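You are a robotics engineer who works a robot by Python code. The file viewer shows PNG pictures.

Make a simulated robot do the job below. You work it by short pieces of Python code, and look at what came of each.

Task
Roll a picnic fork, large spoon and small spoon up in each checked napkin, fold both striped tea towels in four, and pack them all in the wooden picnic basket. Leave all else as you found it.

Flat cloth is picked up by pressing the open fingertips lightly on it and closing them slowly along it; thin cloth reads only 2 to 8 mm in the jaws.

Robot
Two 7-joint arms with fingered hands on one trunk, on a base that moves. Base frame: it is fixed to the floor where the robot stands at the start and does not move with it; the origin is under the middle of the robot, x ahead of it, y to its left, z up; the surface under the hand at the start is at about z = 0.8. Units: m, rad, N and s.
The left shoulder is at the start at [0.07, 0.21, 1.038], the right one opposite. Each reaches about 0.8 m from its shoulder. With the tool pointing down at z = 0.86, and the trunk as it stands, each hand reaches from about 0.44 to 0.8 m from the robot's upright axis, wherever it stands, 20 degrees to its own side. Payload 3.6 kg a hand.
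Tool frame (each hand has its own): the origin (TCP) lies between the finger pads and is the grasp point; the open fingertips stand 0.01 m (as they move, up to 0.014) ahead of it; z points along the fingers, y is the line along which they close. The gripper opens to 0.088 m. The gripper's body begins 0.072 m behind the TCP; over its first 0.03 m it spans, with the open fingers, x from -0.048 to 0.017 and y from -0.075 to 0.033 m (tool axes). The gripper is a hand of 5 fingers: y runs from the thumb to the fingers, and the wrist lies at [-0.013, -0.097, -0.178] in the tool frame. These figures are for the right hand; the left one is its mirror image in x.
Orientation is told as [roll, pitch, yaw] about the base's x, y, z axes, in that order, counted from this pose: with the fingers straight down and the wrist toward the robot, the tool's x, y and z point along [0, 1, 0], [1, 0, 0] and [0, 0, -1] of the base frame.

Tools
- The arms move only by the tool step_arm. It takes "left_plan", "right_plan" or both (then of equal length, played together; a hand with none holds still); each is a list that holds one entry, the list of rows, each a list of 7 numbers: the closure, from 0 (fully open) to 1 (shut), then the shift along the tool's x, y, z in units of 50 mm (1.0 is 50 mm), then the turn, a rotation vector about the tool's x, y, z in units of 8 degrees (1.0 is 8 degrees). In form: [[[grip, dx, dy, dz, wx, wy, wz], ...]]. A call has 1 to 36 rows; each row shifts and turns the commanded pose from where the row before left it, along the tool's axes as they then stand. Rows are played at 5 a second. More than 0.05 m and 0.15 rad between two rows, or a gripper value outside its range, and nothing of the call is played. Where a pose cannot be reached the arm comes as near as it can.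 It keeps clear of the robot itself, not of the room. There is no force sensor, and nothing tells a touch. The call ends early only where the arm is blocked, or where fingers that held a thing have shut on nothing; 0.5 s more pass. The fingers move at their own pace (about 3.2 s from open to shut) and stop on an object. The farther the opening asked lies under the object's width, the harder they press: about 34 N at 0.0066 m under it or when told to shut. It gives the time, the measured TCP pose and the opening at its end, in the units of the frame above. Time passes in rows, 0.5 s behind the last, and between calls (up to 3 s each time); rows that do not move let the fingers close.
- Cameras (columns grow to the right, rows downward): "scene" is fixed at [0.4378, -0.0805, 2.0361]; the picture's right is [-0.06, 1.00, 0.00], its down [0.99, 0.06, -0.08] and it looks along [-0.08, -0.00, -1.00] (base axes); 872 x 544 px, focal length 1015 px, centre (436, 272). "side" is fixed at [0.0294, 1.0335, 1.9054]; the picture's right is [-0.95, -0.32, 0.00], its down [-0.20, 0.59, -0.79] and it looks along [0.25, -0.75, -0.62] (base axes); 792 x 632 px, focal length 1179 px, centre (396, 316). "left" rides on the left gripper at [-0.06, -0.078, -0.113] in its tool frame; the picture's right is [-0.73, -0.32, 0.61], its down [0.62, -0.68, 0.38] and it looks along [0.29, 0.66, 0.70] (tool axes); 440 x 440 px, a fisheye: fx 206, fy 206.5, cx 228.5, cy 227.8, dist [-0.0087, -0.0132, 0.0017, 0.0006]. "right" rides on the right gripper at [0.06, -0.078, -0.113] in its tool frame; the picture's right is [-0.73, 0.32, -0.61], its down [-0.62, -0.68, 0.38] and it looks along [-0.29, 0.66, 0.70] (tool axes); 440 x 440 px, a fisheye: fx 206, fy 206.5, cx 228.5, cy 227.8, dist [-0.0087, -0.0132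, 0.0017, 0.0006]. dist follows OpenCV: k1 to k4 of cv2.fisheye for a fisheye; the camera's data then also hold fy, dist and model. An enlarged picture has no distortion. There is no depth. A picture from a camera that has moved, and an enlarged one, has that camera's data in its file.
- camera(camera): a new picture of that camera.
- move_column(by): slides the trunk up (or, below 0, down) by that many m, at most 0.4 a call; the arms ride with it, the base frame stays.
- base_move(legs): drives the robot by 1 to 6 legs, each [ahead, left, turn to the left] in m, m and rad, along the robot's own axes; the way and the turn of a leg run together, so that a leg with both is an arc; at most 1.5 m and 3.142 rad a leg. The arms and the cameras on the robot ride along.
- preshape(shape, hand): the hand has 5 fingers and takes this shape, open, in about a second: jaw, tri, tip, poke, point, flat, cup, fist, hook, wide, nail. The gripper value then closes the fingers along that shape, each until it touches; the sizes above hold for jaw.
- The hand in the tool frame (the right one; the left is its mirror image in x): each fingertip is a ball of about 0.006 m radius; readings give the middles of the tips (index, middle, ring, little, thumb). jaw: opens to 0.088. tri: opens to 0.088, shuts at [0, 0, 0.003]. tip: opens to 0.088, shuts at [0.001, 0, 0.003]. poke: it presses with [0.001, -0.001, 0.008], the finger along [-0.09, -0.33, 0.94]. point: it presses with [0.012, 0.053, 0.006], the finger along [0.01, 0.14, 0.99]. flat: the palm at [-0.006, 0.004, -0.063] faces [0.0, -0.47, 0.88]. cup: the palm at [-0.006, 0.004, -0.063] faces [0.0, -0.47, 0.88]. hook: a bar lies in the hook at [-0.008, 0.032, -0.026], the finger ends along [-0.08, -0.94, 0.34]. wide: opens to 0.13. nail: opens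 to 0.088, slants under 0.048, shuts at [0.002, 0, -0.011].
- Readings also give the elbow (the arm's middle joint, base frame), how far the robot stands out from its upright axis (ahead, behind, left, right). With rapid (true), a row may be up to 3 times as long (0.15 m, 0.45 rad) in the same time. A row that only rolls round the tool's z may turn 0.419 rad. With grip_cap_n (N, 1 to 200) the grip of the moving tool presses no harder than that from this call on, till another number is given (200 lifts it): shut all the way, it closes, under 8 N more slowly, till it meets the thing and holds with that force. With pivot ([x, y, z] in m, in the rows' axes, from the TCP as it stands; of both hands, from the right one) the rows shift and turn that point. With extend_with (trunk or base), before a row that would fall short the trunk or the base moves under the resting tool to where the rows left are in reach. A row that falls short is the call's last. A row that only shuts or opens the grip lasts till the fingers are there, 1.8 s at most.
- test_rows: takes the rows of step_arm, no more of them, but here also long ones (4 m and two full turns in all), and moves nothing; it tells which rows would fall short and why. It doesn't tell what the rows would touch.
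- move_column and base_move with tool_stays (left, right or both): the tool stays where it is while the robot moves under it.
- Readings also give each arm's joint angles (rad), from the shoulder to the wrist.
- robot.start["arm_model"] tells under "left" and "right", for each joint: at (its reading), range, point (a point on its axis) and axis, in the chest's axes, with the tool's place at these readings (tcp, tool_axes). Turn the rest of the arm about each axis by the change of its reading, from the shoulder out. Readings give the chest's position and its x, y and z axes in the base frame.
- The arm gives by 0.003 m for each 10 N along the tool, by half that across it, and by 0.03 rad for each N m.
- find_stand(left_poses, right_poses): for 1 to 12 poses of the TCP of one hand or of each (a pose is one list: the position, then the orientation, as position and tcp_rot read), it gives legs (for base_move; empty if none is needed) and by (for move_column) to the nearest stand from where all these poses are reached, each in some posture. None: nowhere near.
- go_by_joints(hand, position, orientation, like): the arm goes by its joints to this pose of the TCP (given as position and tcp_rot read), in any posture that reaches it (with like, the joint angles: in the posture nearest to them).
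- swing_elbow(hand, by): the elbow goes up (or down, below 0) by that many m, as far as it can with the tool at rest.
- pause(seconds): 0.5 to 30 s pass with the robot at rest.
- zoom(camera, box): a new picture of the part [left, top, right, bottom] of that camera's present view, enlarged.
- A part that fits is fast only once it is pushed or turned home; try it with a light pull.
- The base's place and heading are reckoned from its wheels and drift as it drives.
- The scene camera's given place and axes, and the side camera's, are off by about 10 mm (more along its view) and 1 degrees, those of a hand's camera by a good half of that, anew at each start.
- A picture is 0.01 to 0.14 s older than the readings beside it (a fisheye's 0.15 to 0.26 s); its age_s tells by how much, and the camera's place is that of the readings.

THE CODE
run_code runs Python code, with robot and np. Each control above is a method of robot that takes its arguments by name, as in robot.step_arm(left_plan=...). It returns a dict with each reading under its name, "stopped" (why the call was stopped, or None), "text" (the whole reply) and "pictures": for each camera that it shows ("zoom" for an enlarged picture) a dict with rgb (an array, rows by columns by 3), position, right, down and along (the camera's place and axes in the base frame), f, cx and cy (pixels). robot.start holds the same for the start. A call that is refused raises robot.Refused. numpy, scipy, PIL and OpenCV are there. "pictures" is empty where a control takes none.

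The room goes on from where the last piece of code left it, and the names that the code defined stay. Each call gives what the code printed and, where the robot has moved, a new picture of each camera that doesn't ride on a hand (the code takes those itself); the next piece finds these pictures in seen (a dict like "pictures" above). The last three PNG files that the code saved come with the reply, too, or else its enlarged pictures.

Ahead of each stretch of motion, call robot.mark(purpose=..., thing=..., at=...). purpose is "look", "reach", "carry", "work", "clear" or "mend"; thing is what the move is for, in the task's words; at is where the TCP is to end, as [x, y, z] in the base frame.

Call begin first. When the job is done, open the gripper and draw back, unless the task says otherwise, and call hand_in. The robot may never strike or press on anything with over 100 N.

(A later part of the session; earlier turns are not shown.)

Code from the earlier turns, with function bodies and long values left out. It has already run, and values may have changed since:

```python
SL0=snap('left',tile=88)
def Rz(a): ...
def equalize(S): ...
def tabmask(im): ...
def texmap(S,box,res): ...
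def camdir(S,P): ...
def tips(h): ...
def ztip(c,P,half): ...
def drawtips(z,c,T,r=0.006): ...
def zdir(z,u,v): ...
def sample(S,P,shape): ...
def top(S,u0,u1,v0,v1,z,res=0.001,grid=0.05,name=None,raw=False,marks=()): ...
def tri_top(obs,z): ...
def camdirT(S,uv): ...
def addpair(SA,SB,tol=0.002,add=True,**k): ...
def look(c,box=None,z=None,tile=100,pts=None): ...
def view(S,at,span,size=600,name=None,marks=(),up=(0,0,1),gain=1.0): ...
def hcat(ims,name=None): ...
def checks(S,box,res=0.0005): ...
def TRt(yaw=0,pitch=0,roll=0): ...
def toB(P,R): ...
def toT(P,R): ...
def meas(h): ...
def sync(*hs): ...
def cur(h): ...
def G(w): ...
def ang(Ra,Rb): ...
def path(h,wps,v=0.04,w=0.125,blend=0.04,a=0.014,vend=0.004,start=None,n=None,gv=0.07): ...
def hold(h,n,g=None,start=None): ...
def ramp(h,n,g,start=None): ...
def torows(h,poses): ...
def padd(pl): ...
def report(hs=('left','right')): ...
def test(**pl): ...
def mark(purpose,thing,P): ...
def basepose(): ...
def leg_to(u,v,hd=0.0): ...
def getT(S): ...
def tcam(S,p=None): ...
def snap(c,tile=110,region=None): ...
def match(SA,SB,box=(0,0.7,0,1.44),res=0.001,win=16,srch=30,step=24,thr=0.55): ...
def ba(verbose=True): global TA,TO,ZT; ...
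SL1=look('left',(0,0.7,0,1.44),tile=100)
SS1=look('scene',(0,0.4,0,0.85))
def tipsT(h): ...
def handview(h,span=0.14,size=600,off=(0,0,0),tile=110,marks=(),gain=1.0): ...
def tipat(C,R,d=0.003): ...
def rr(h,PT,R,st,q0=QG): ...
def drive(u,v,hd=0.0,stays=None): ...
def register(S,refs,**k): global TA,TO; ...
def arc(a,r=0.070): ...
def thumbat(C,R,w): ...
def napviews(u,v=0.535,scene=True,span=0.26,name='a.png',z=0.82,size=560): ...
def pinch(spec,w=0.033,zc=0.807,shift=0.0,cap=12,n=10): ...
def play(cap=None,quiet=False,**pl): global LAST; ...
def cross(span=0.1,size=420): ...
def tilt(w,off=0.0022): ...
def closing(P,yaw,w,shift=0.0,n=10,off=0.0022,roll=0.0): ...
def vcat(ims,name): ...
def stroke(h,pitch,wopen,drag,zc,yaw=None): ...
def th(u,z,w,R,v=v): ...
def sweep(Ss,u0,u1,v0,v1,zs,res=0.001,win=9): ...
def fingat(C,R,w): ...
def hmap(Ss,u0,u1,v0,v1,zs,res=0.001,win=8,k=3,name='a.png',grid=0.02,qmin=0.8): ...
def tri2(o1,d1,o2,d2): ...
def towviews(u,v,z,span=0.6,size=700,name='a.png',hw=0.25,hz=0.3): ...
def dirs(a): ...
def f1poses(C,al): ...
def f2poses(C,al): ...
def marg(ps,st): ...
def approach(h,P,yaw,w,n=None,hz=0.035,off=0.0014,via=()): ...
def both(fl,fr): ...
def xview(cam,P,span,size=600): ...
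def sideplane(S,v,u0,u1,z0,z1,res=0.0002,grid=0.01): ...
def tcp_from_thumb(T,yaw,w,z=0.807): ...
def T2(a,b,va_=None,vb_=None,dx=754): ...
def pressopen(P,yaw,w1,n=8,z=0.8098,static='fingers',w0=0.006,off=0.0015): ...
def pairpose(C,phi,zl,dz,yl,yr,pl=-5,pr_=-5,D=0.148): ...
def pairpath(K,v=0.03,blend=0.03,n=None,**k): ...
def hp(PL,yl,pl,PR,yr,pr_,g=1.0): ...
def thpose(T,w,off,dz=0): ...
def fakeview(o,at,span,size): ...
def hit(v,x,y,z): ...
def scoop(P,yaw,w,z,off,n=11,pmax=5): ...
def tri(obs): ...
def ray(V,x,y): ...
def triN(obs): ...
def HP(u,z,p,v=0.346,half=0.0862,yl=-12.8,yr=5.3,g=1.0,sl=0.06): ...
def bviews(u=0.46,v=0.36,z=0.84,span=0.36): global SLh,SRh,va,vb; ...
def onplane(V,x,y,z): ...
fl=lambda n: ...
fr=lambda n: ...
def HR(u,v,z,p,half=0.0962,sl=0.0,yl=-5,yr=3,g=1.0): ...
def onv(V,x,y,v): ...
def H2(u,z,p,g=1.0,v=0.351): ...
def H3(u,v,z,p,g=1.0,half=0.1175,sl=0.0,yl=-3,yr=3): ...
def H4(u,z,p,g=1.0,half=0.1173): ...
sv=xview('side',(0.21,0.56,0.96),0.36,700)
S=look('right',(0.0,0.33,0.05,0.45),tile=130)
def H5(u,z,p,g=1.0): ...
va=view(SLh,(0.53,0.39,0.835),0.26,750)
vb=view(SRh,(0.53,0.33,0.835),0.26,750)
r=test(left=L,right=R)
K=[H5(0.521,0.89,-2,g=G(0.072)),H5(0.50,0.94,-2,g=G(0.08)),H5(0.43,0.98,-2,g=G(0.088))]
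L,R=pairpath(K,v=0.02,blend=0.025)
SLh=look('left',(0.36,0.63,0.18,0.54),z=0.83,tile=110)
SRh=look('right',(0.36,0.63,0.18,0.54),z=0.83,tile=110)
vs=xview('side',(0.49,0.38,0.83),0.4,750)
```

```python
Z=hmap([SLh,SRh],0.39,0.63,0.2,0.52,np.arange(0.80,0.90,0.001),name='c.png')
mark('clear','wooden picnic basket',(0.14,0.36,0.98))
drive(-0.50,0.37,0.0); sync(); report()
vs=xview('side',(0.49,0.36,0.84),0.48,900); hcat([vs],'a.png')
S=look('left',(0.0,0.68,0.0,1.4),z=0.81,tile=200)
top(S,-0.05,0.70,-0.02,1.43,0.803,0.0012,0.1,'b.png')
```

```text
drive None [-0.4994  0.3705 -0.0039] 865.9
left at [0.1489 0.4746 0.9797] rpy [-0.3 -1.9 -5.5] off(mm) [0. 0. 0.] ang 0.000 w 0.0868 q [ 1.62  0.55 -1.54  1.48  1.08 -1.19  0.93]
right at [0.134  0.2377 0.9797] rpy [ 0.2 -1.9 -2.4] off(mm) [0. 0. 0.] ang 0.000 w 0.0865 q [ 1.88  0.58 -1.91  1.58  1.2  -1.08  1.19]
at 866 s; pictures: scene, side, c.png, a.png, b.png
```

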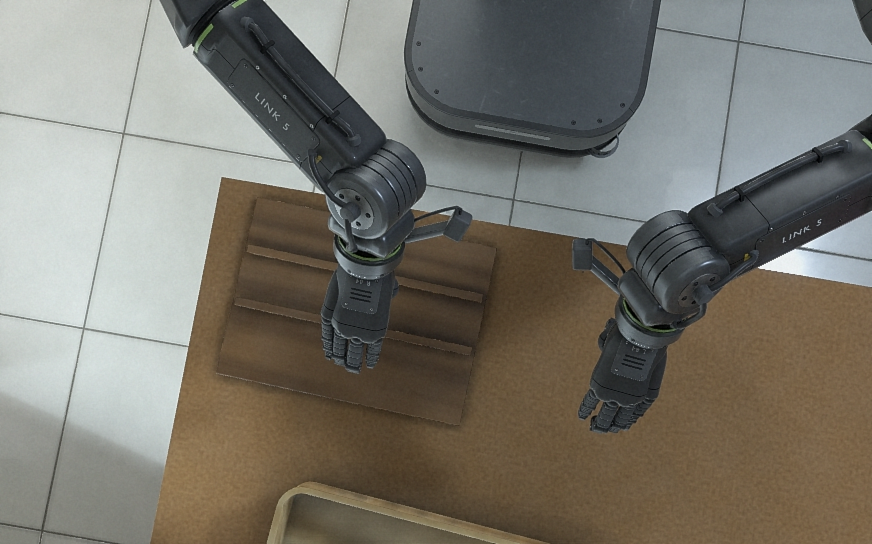

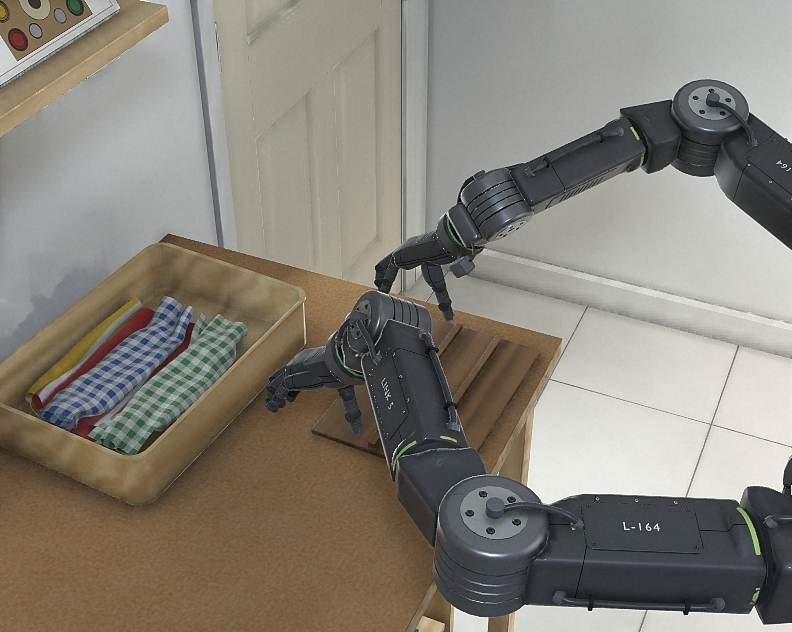

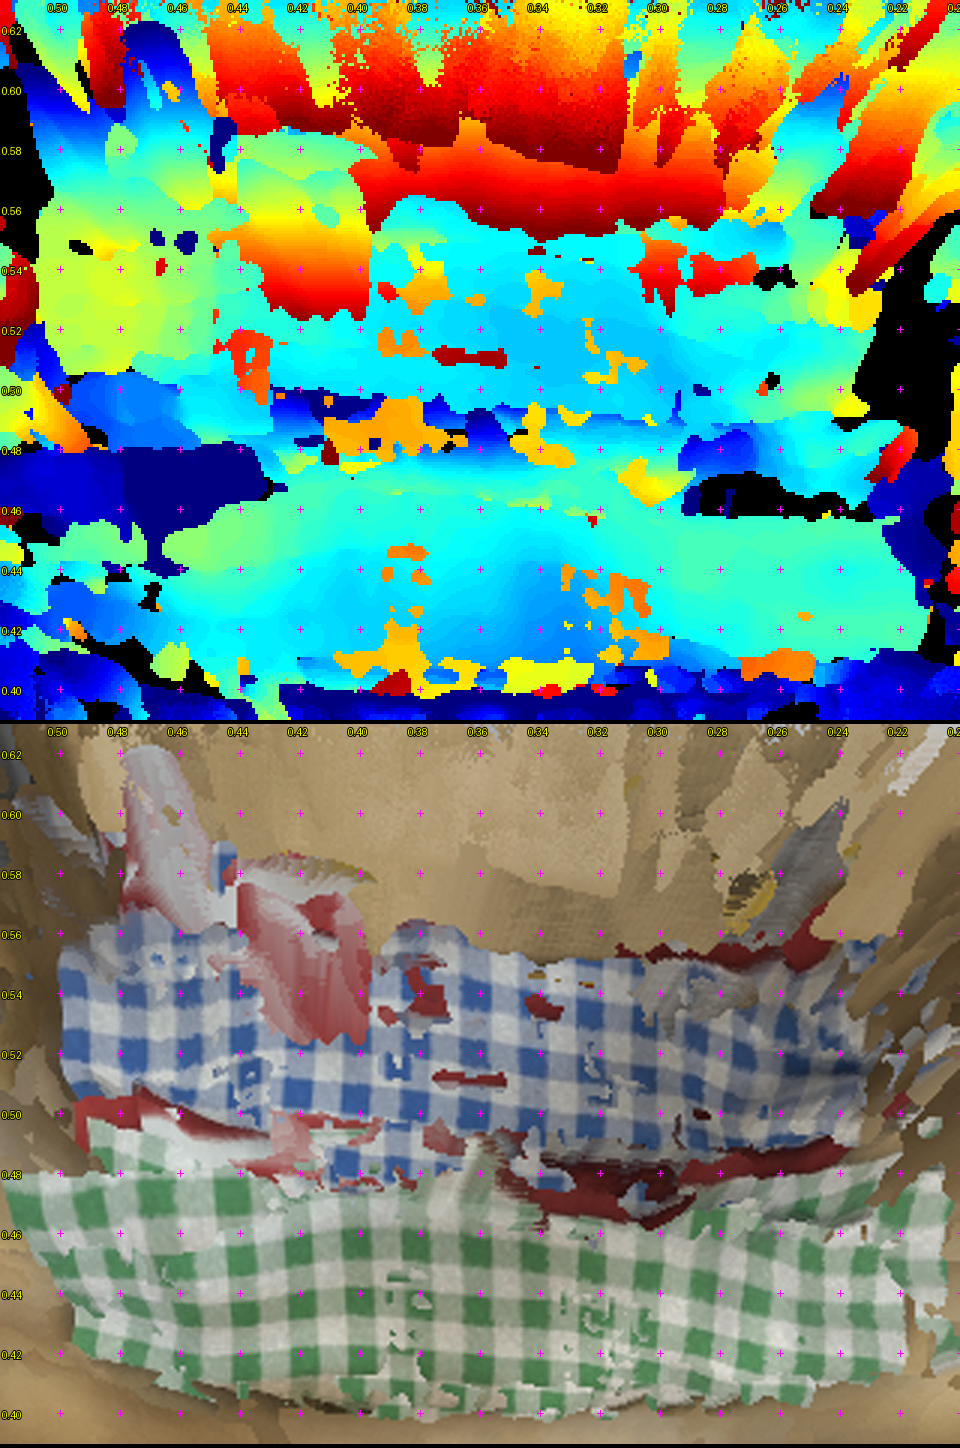

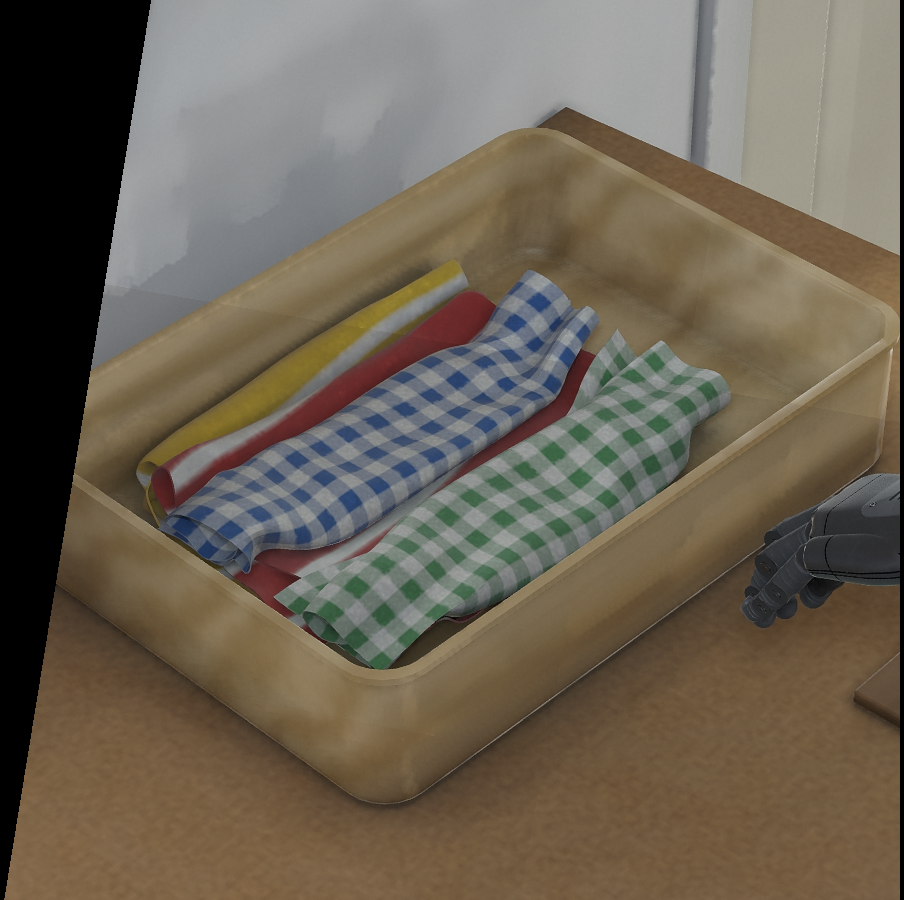

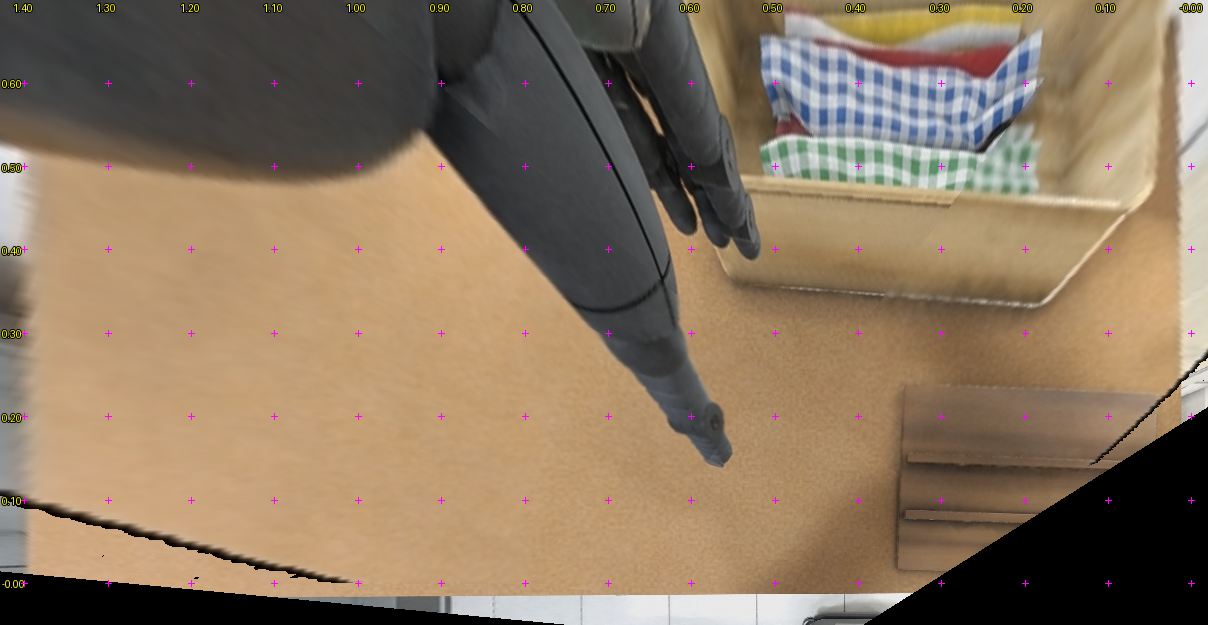

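Request:
hand_in()

```text
Handed in.
```

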